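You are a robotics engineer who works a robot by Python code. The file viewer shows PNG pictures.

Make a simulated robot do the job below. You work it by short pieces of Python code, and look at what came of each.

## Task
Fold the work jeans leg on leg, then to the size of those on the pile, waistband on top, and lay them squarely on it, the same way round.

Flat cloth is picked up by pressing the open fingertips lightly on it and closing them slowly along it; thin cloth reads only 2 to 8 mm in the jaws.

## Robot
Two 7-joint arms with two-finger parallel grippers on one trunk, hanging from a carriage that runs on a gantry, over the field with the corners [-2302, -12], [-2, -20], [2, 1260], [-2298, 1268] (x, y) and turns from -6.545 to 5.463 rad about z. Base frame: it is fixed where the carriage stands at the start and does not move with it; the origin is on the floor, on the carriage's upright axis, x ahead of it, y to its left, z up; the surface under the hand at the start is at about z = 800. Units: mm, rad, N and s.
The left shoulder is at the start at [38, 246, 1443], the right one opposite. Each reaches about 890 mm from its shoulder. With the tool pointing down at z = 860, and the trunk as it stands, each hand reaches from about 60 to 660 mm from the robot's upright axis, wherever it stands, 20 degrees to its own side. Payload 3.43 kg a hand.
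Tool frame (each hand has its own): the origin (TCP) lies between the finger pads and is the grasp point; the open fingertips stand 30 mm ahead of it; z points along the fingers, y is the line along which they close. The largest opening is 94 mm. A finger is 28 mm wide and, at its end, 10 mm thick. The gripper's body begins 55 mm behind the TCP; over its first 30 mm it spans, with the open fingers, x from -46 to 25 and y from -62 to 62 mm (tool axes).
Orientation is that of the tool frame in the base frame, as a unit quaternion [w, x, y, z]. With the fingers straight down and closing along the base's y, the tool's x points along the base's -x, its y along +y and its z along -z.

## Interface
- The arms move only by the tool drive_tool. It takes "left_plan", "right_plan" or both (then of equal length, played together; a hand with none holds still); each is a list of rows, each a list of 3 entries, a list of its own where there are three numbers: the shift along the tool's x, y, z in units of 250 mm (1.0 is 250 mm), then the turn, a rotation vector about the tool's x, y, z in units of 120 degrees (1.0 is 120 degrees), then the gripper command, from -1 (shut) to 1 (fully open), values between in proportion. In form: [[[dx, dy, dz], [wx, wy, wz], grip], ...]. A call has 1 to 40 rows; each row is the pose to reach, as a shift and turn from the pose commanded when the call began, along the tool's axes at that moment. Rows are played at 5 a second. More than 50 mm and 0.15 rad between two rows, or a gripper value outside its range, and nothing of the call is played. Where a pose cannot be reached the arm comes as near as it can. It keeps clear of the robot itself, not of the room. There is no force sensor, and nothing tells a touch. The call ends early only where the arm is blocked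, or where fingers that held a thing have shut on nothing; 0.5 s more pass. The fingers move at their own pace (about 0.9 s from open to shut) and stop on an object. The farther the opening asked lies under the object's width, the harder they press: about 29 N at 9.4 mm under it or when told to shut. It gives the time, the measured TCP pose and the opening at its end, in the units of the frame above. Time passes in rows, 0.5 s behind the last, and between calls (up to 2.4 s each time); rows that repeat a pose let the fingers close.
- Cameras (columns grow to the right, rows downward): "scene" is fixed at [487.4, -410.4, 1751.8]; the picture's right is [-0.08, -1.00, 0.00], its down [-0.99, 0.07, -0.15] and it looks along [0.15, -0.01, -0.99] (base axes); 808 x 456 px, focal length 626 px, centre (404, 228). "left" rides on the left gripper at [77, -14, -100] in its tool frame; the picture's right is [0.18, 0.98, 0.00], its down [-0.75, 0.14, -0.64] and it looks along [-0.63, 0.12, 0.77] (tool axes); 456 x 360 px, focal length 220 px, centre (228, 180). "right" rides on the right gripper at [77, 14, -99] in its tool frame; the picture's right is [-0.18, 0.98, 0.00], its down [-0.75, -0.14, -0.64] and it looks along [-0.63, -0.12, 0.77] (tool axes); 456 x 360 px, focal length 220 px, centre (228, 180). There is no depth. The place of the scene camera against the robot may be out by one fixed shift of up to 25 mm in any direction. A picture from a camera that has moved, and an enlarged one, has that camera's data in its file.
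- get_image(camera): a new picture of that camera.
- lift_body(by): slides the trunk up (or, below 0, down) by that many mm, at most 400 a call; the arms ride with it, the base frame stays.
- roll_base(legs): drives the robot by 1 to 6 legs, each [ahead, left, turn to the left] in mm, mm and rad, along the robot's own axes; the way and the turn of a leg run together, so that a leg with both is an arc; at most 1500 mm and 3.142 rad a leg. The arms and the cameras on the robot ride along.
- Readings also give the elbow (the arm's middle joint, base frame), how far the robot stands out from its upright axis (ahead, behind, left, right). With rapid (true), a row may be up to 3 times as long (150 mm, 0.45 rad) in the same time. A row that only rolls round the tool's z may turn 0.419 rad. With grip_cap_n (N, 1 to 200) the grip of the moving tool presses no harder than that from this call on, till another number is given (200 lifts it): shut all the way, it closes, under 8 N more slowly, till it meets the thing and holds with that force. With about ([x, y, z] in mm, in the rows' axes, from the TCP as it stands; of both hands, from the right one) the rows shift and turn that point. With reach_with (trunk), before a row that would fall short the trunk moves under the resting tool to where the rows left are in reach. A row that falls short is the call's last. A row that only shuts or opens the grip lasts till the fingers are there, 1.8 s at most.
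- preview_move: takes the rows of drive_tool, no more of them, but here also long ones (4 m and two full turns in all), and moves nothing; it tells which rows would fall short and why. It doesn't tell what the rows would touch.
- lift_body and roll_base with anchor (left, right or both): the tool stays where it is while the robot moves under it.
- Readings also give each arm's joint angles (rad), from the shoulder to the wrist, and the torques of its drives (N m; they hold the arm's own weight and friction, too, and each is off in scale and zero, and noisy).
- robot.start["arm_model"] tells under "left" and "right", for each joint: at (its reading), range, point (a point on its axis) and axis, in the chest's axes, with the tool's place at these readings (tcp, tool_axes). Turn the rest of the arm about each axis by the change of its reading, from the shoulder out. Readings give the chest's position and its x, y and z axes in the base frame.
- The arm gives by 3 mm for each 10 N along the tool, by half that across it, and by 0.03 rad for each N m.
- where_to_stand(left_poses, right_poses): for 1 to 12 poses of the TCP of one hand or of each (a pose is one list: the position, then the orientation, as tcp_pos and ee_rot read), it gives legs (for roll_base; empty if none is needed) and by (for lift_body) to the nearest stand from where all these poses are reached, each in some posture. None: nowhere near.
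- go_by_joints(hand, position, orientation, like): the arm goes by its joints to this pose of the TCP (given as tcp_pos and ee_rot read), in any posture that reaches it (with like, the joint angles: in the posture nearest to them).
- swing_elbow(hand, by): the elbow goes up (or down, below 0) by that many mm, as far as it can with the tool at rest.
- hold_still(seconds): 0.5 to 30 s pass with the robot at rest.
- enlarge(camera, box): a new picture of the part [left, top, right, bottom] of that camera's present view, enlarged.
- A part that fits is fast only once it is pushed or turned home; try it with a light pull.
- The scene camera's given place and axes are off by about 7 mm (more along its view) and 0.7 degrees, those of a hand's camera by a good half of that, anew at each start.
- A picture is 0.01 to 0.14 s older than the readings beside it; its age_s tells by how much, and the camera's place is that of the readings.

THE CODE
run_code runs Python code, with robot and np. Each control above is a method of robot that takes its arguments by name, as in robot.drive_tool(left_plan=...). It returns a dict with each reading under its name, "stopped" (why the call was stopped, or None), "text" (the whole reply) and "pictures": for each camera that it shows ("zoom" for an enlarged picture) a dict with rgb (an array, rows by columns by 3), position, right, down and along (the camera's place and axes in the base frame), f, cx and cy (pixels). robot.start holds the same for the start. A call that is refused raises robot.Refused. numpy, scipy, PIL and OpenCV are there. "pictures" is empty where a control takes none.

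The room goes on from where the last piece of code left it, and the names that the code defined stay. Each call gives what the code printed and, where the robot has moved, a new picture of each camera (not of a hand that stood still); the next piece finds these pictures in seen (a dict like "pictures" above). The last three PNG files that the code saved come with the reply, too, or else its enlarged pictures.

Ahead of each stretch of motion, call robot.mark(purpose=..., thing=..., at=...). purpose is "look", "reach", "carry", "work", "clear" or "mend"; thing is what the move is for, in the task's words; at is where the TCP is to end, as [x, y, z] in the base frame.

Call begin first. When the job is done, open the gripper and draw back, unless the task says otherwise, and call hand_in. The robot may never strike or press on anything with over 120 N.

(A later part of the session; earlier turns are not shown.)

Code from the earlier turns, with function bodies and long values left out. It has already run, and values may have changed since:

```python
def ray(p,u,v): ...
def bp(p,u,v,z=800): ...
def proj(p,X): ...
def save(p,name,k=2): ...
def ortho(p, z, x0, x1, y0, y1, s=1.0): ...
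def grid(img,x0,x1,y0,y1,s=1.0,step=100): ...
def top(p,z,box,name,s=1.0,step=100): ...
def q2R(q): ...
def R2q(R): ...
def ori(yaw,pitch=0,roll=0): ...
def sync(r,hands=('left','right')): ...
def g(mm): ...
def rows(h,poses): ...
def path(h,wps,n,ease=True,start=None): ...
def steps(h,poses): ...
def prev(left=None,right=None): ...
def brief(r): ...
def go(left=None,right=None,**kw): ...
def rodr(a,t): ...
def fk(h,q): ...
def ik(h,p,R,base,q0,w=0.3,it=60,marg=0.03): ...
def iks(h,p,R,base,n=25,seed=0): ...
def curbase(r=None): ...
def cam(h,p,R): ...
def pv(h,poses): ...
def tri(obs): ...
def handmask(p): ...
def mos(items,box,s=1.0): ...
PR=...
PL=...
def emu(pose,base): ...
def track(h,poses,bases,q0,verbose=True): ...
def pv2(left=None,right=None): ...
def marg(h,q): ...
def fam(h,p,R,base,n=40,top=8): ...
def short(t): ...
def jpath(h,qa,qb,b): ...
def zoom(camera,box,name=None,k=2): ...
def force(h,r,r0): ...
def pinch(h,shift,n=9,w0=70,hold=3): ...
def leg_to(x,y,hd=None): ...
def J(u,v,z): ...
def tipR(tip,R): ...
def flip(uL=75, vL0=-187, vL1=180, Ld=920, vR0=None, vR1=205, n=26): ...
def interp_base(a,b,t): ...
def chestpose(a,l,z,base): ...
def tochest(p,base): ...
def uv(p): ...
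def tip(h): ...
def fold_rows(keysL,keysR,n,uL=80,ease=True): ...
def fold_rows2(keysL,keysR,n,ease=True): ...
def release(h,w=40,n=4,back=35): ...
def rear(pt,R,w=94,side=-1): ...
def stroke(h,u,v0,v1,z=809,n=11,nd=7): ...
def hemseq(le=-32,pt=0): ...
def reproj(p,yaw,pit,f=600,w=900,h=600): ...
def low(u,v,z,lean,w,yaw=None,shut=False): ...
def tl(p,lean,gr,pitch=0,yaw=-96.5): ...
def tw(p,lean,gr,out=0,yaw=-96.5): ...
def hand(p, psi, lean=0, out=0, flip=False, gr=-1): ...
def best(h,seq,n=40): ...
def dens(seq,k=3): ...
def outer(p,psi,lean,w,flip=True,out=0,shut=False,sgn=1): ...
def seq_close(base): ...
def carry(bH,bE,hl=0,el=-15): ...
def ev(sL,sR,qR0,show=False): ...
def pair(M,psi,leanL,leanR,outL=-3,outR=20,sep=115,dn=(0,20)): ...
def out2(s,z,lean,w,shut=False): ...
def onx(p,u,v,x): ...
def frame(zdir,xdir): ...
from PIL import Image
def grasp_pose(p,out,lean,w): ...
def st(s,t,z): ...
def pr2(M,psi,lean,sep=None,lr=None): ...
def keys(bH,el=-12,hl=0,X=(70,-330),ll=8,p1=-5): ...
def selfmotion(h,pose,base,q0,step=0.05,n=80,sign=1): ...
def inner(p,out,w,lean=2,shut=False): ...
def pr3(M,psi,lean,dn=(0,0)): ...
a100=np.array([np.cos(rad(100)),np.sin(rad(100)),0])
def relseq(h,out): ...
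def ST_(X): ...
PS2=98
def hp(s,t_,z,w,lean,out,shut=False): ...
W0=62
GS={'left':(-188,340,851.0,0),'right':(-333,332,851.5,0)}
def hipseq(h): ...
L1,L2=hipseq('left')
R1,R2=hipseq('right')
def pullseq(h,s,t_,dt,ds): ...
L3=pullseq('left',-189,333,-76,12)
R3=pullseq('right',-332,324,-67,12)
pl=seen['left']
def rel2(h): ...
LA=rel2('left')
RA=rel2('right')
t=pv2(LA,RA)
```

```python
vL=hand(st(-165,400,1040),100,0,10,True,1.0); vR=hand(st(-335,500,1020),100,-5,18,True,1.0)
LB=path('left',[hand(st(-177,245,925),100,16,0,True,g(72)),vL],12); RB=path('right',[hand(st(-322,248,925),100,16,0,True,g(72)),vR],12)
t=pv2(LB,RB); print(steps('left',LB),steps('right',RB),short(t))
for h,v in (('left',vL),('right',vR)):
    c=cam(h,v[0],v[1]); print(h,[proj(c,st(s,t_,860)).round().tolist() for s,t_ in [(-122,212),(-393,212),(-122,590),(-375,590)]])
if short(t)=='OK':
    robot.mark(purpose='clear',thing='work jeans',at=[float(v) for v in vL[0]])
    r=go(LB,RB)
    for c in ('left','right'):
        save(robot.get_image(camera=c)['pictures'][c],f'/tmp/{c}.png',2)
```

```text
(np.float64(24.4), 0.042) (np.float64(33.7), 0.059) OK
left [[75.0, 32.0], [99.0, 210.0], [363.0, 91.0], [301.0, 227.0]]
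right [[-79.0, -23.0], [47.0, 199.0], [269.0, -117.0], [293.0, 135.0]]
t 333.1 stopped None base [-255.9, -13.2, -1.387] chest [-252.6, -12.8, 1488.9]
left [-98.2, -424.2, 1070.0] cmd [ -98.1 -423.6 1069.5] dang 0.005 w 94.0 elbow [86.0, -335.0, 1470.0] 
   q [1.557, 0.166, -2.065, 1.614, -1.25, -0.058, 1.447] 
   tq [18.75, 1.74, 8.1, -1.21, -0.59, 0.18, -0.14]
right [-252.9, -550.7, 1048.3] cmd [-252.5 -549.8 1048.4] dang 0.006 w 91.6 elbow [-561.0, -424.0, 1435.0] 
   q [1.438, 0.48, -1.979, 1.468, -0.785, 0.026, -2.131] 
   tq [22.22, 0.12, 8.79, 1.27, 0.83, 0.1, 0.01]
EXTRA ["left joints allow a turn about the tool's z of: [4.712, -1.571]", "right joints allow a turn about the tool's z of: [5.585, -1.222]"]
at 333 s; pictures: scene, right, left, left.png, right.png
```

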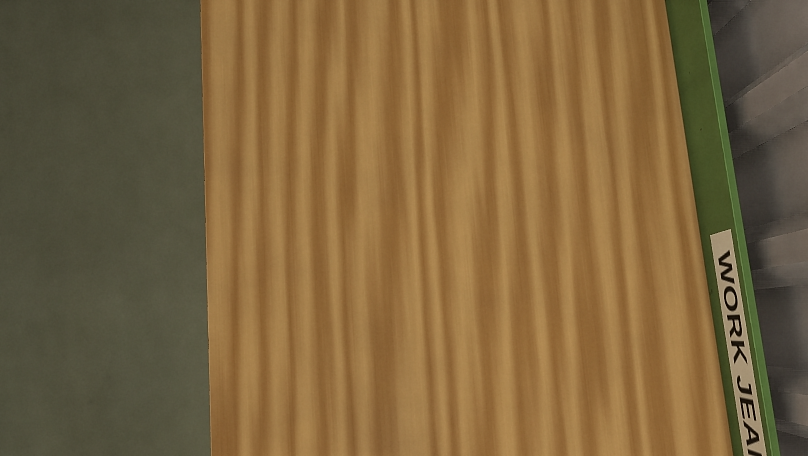

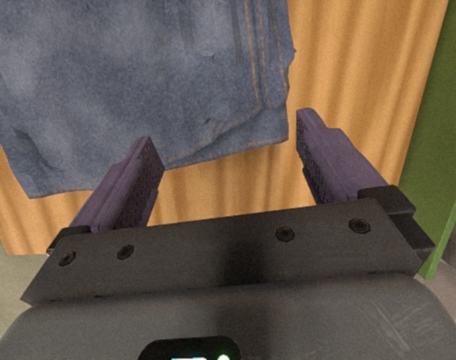

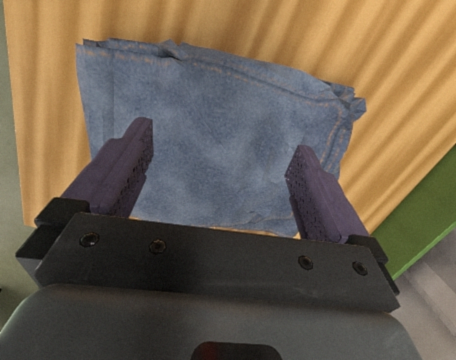

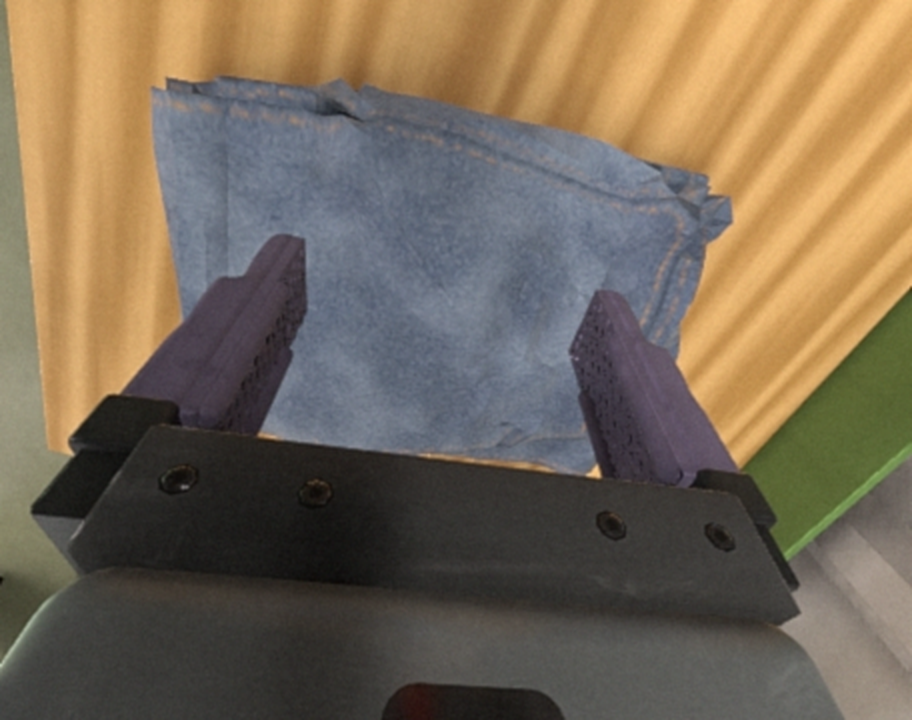

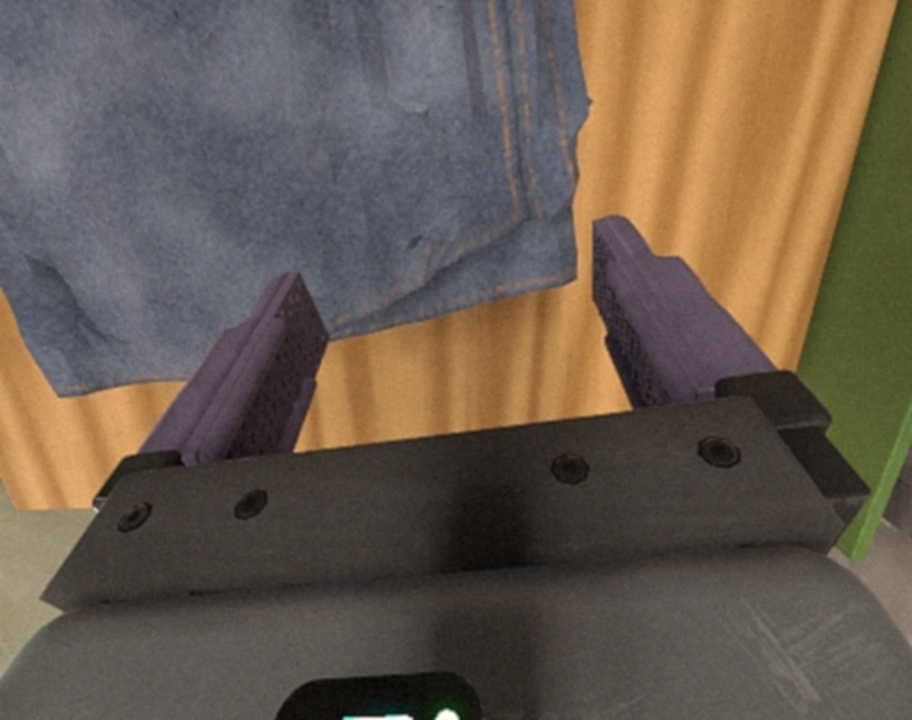

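```python
pl=seen['left']; pr=seen['right']
zA=zoom('left',[290,60,390,139],'/tmp/a.png',2)
zB=zoom('right',[170,0,370,158],'/tmp/b.png',2)
for nm,o in dict(speck=[(pl,505/2,428/2),(pr,415/2,241/2)],knee=[(pl,588/2,473/2),(pr,575/2,280/2)]).items():
    X,e=tri(o); print(nm,ST_(X),e)
for z_ in (865,875):
    print('z',z_)
    print(' L',{nm:ST_(bp(pl,u/2,v/2,z_))[:2] for nm,(u,v) in dict(hipR=(152,88),hipR2=(168,78),hipM=(182,315),crotch=(340,78),e1=(500,118),e2=(600,140),wb0=(728,197),wb1=(705,245),wb2=(678,345),out=(430,452)).items()})
    print(' R',{nm:ST_(bp(pr,u/2,v/2,z_))[:2] for nm,(u,v) in dict(hipL=(60,396),hip2=(0,285),o1=(185,378),o2=(335,338),knee=(575,280),wbc=(572,200),wb1=(590,102),wb2=(576,0)).items()})
im=mos([(pr,870,PR),(pl,870,PL)],(-440,40,-700,-180),1.7); im=Image.fromarray(im) if isinstance(im,np.ndarray) else im
from PIL import ImageDraw
d=ImageDraw.Draw(im); poly=[(-350,-277),(-104,-235),(-65,-336),(-19,-597),(-203,-637),(-274,-603),(-350,-277)]
d.line([((x+440)*1.7,(-180-y)*1.7) for x,y in poly],fill=(255,0,0),width=2); im.save('/tmp/m.png')
```

```text
speck (-328, 479, 898) [[0.9, -0.4], [-1.0, 1.0]]
knee (-374, 572, 889) [[1.5, -0.3], [-1.8, 1.4]]
z 865
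 L {'hipR': (-134, 215), 'hipR2': (-127, 225), 'hipM': (-285, 215), 'crotch': (-108, 325), 'e1': (-111, 425), 'e2': (-111, 493), 'wb0': (-129, 594), 'wb1': (-163, 594), 'wb2': (-245, 611), 'out': (-393, 425)}
 R {'hipL': (-385, 191), 'hip2': (-300, 196), 'o1': (-391, 288), 'o2': (-384, 405), 'knee': (-378, 580), 'wbc': (-326, 584), 'wb1': (-272, 600), 'wb2': (-220, 597)}
z 875
 L {'hipR': (-133, 220), 'hipR2': (-127, 230), 'hipM': (-280, 220), 'crotch': (-108, 327), 'e1': (-111, 424), 'e2': (-111, 489), 'wb0': (-128, 588), 'wb1': (-162, 588), 'wb2': (-241, 604), 'out': (-384, 424)}
 R {'hipL': (-382, 202), 'hip2': (-300, 206), 'o1': (-388, 295), 'o2': (-381, 409), 'knee': (-376, 578), 'wbc': (-325, 581), 'wb1': (-273, 597), 'wb2': (-223, 594)}
at 333 s; pictures: a.png, b.png, m.png
```

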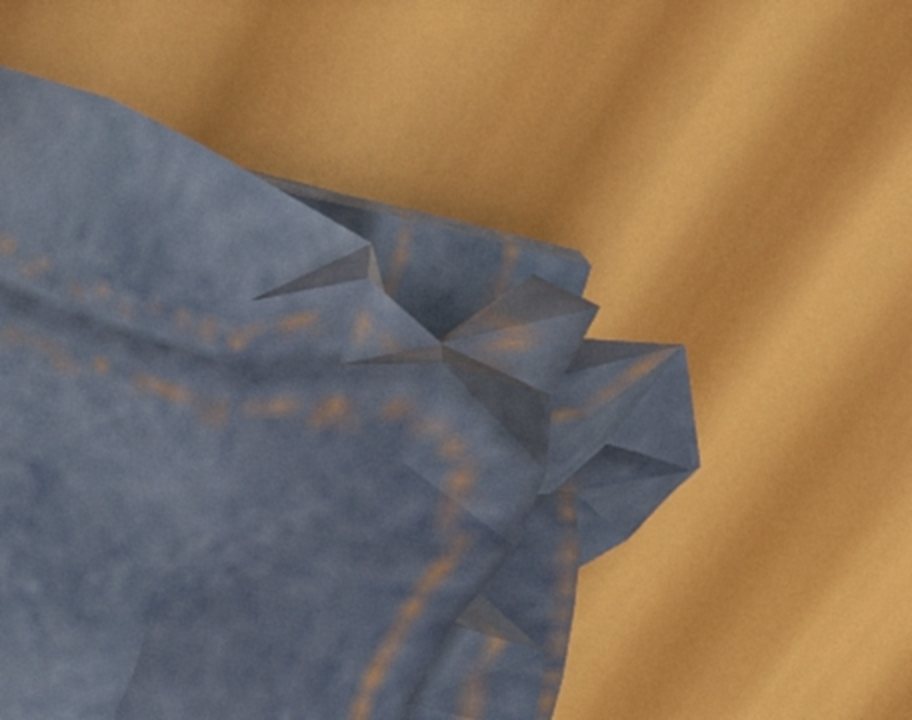

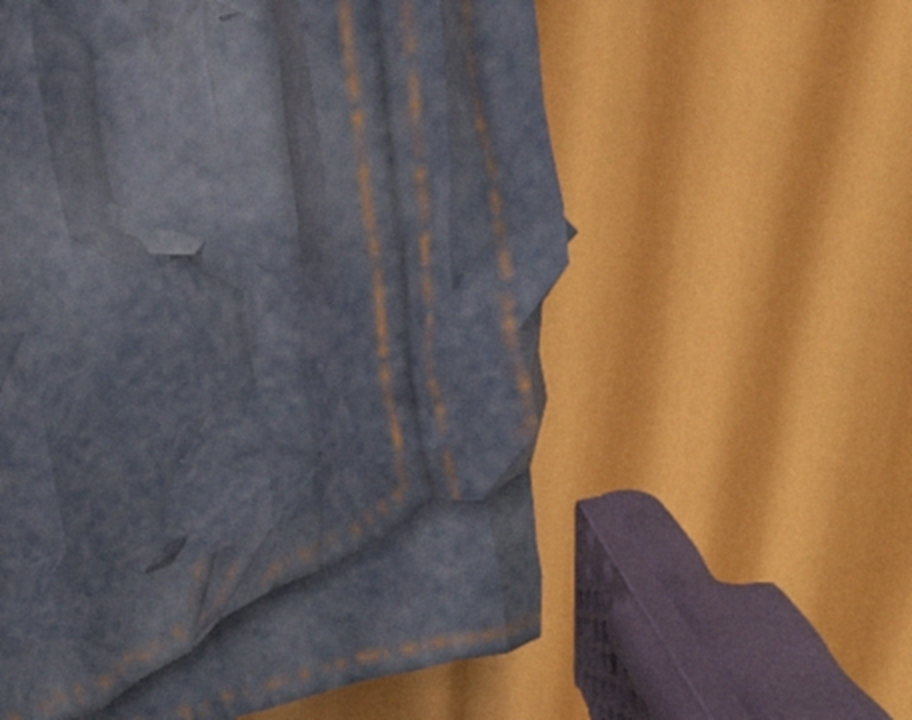

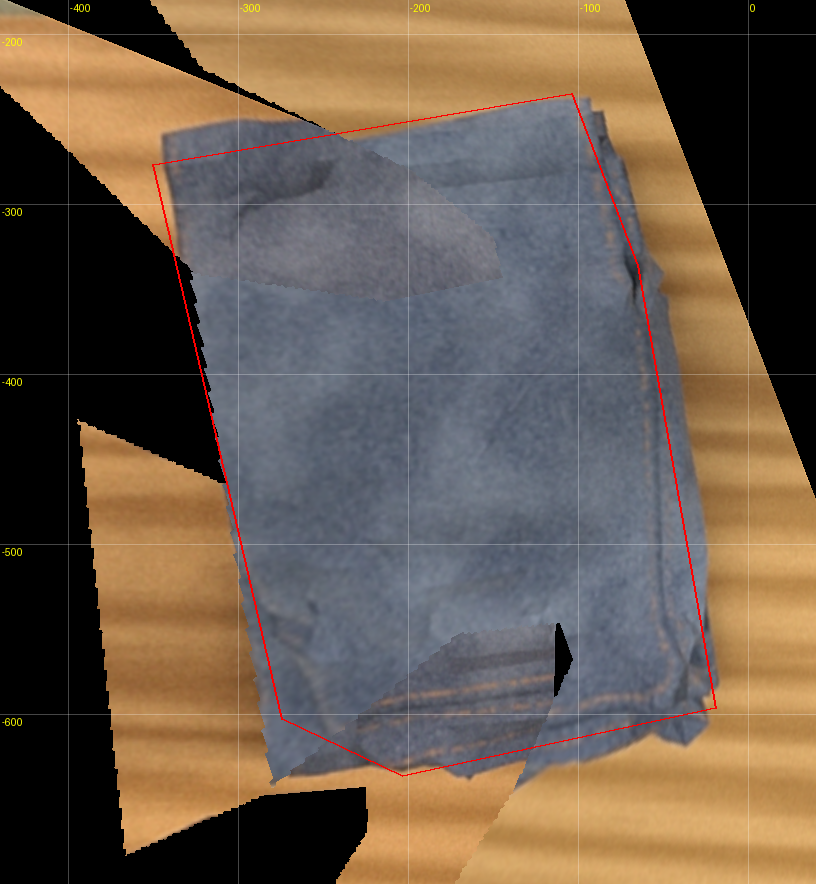

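```python
vL=hand(st(-130,350,1120),100,0,8,True,1.0); vR=hand(st(-360,370,1120),100,0,18,True,1.0)
LB=path('left',[vL],7); RB=path('right',[vR],7)
t=pv2(LB,RB); print(steps('left',LB),steps('right',RB),short(t))
if short(t)=='OK':
    robot.mark(purpose='clear',thing='work jeans',at=[float(v) for v in vL[0]])
    r=go(LB,RB)
    zA=zoom('left',[90,30,370,251],'/tmp/a.png',2)
    zB=zoom('right',[90,0,380,229],'/tmp/b.png',2)
```

```text
(np.float64(18.3), 0.006) (np.float64(29.7), 0.016) OK
t 335.0 stopped None base [-255.9, -13.2, -1.387] chest [-252.8, -12.7, 1489.4]
left [-72.2, -368.7, 1150.1] cmd [ -71.3 -368.1 1149.7] dang 0.003 w 94.0 elbow [139.0, -312.0, 1541.0] 
   q [1.773, 0.335, -2.059, 2.012, -1.25, 0.005, 1.625] 
   tq [15.19, 0.14, 8.36, -1.49, -0.57, 0.16, -0.04]
right [-300.7, -429.0, 1148.7] cmd [-299.3 -428.7 1148.5] dang 0.006 w 91.6 elbow [-649.0, -396.0, 1490.0] 
   q [1.613, 0.761, -1.918, 2.066, -0.976, -0.031, -1.871] 
   tq [18.72, -0.4, 9.11, 1.8, 0.64, 0.16, -0.04]
EXTRA ["left joints allow a turn about the tool's z of: [4.712, -1.396]", "right joints allow a turn about the tool's z of: [4.887, -1.222]"]
at 335 s; pictures: scene, right, left, a.png, b.png
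```

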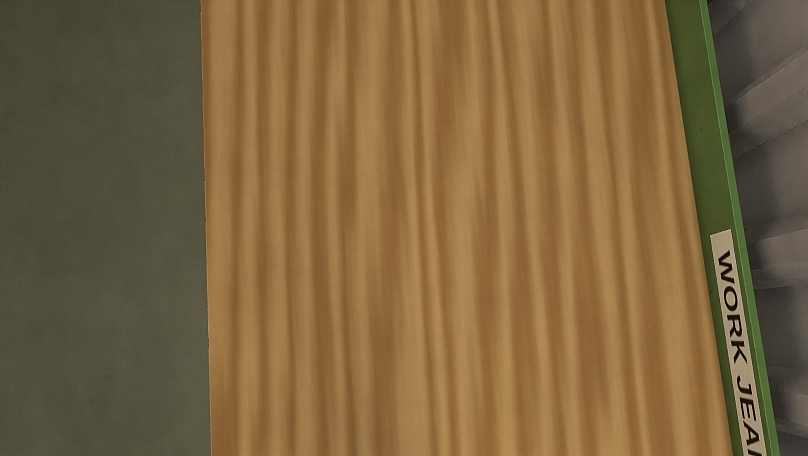

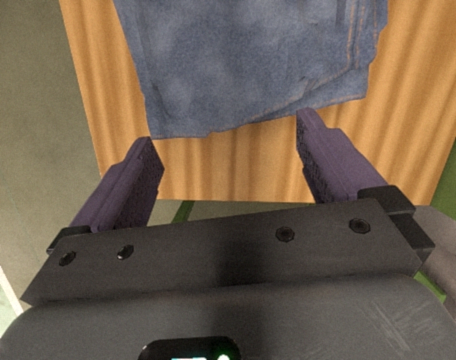

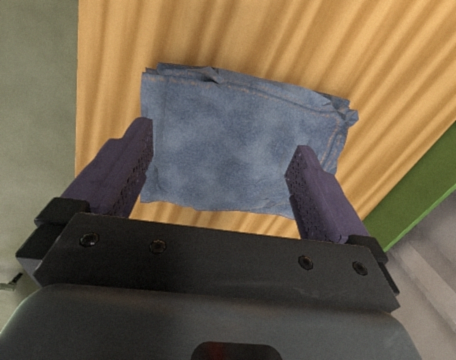

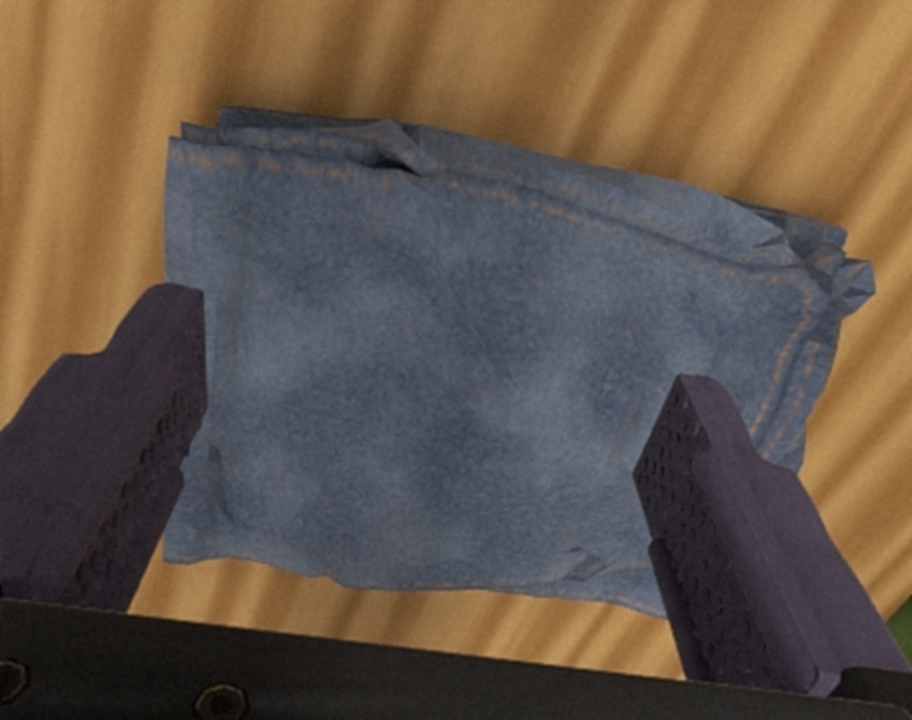

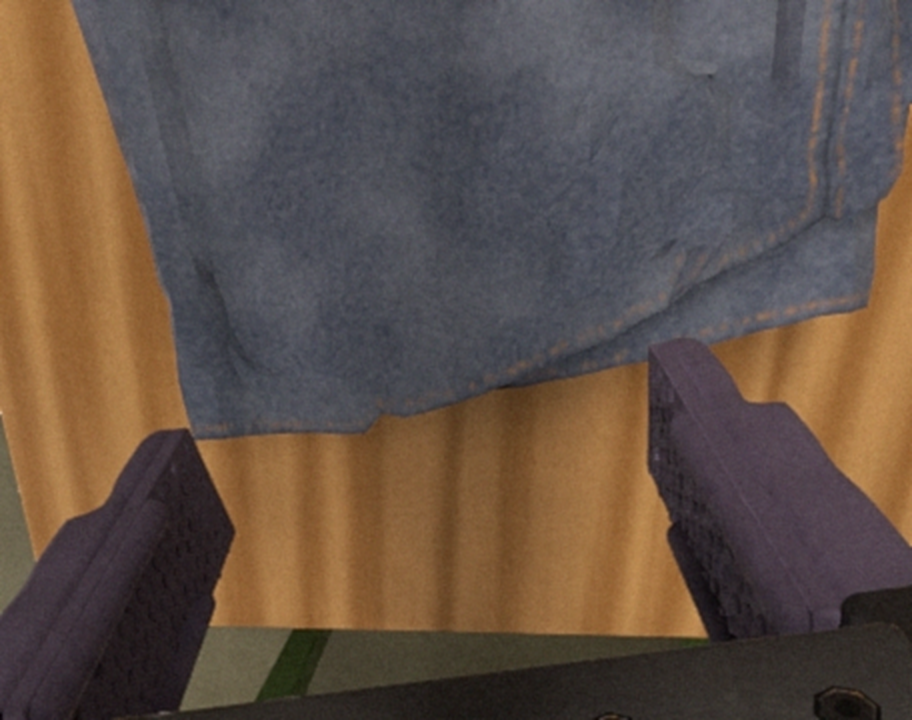

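Request:
hand_in()

```text
Handed in.
```

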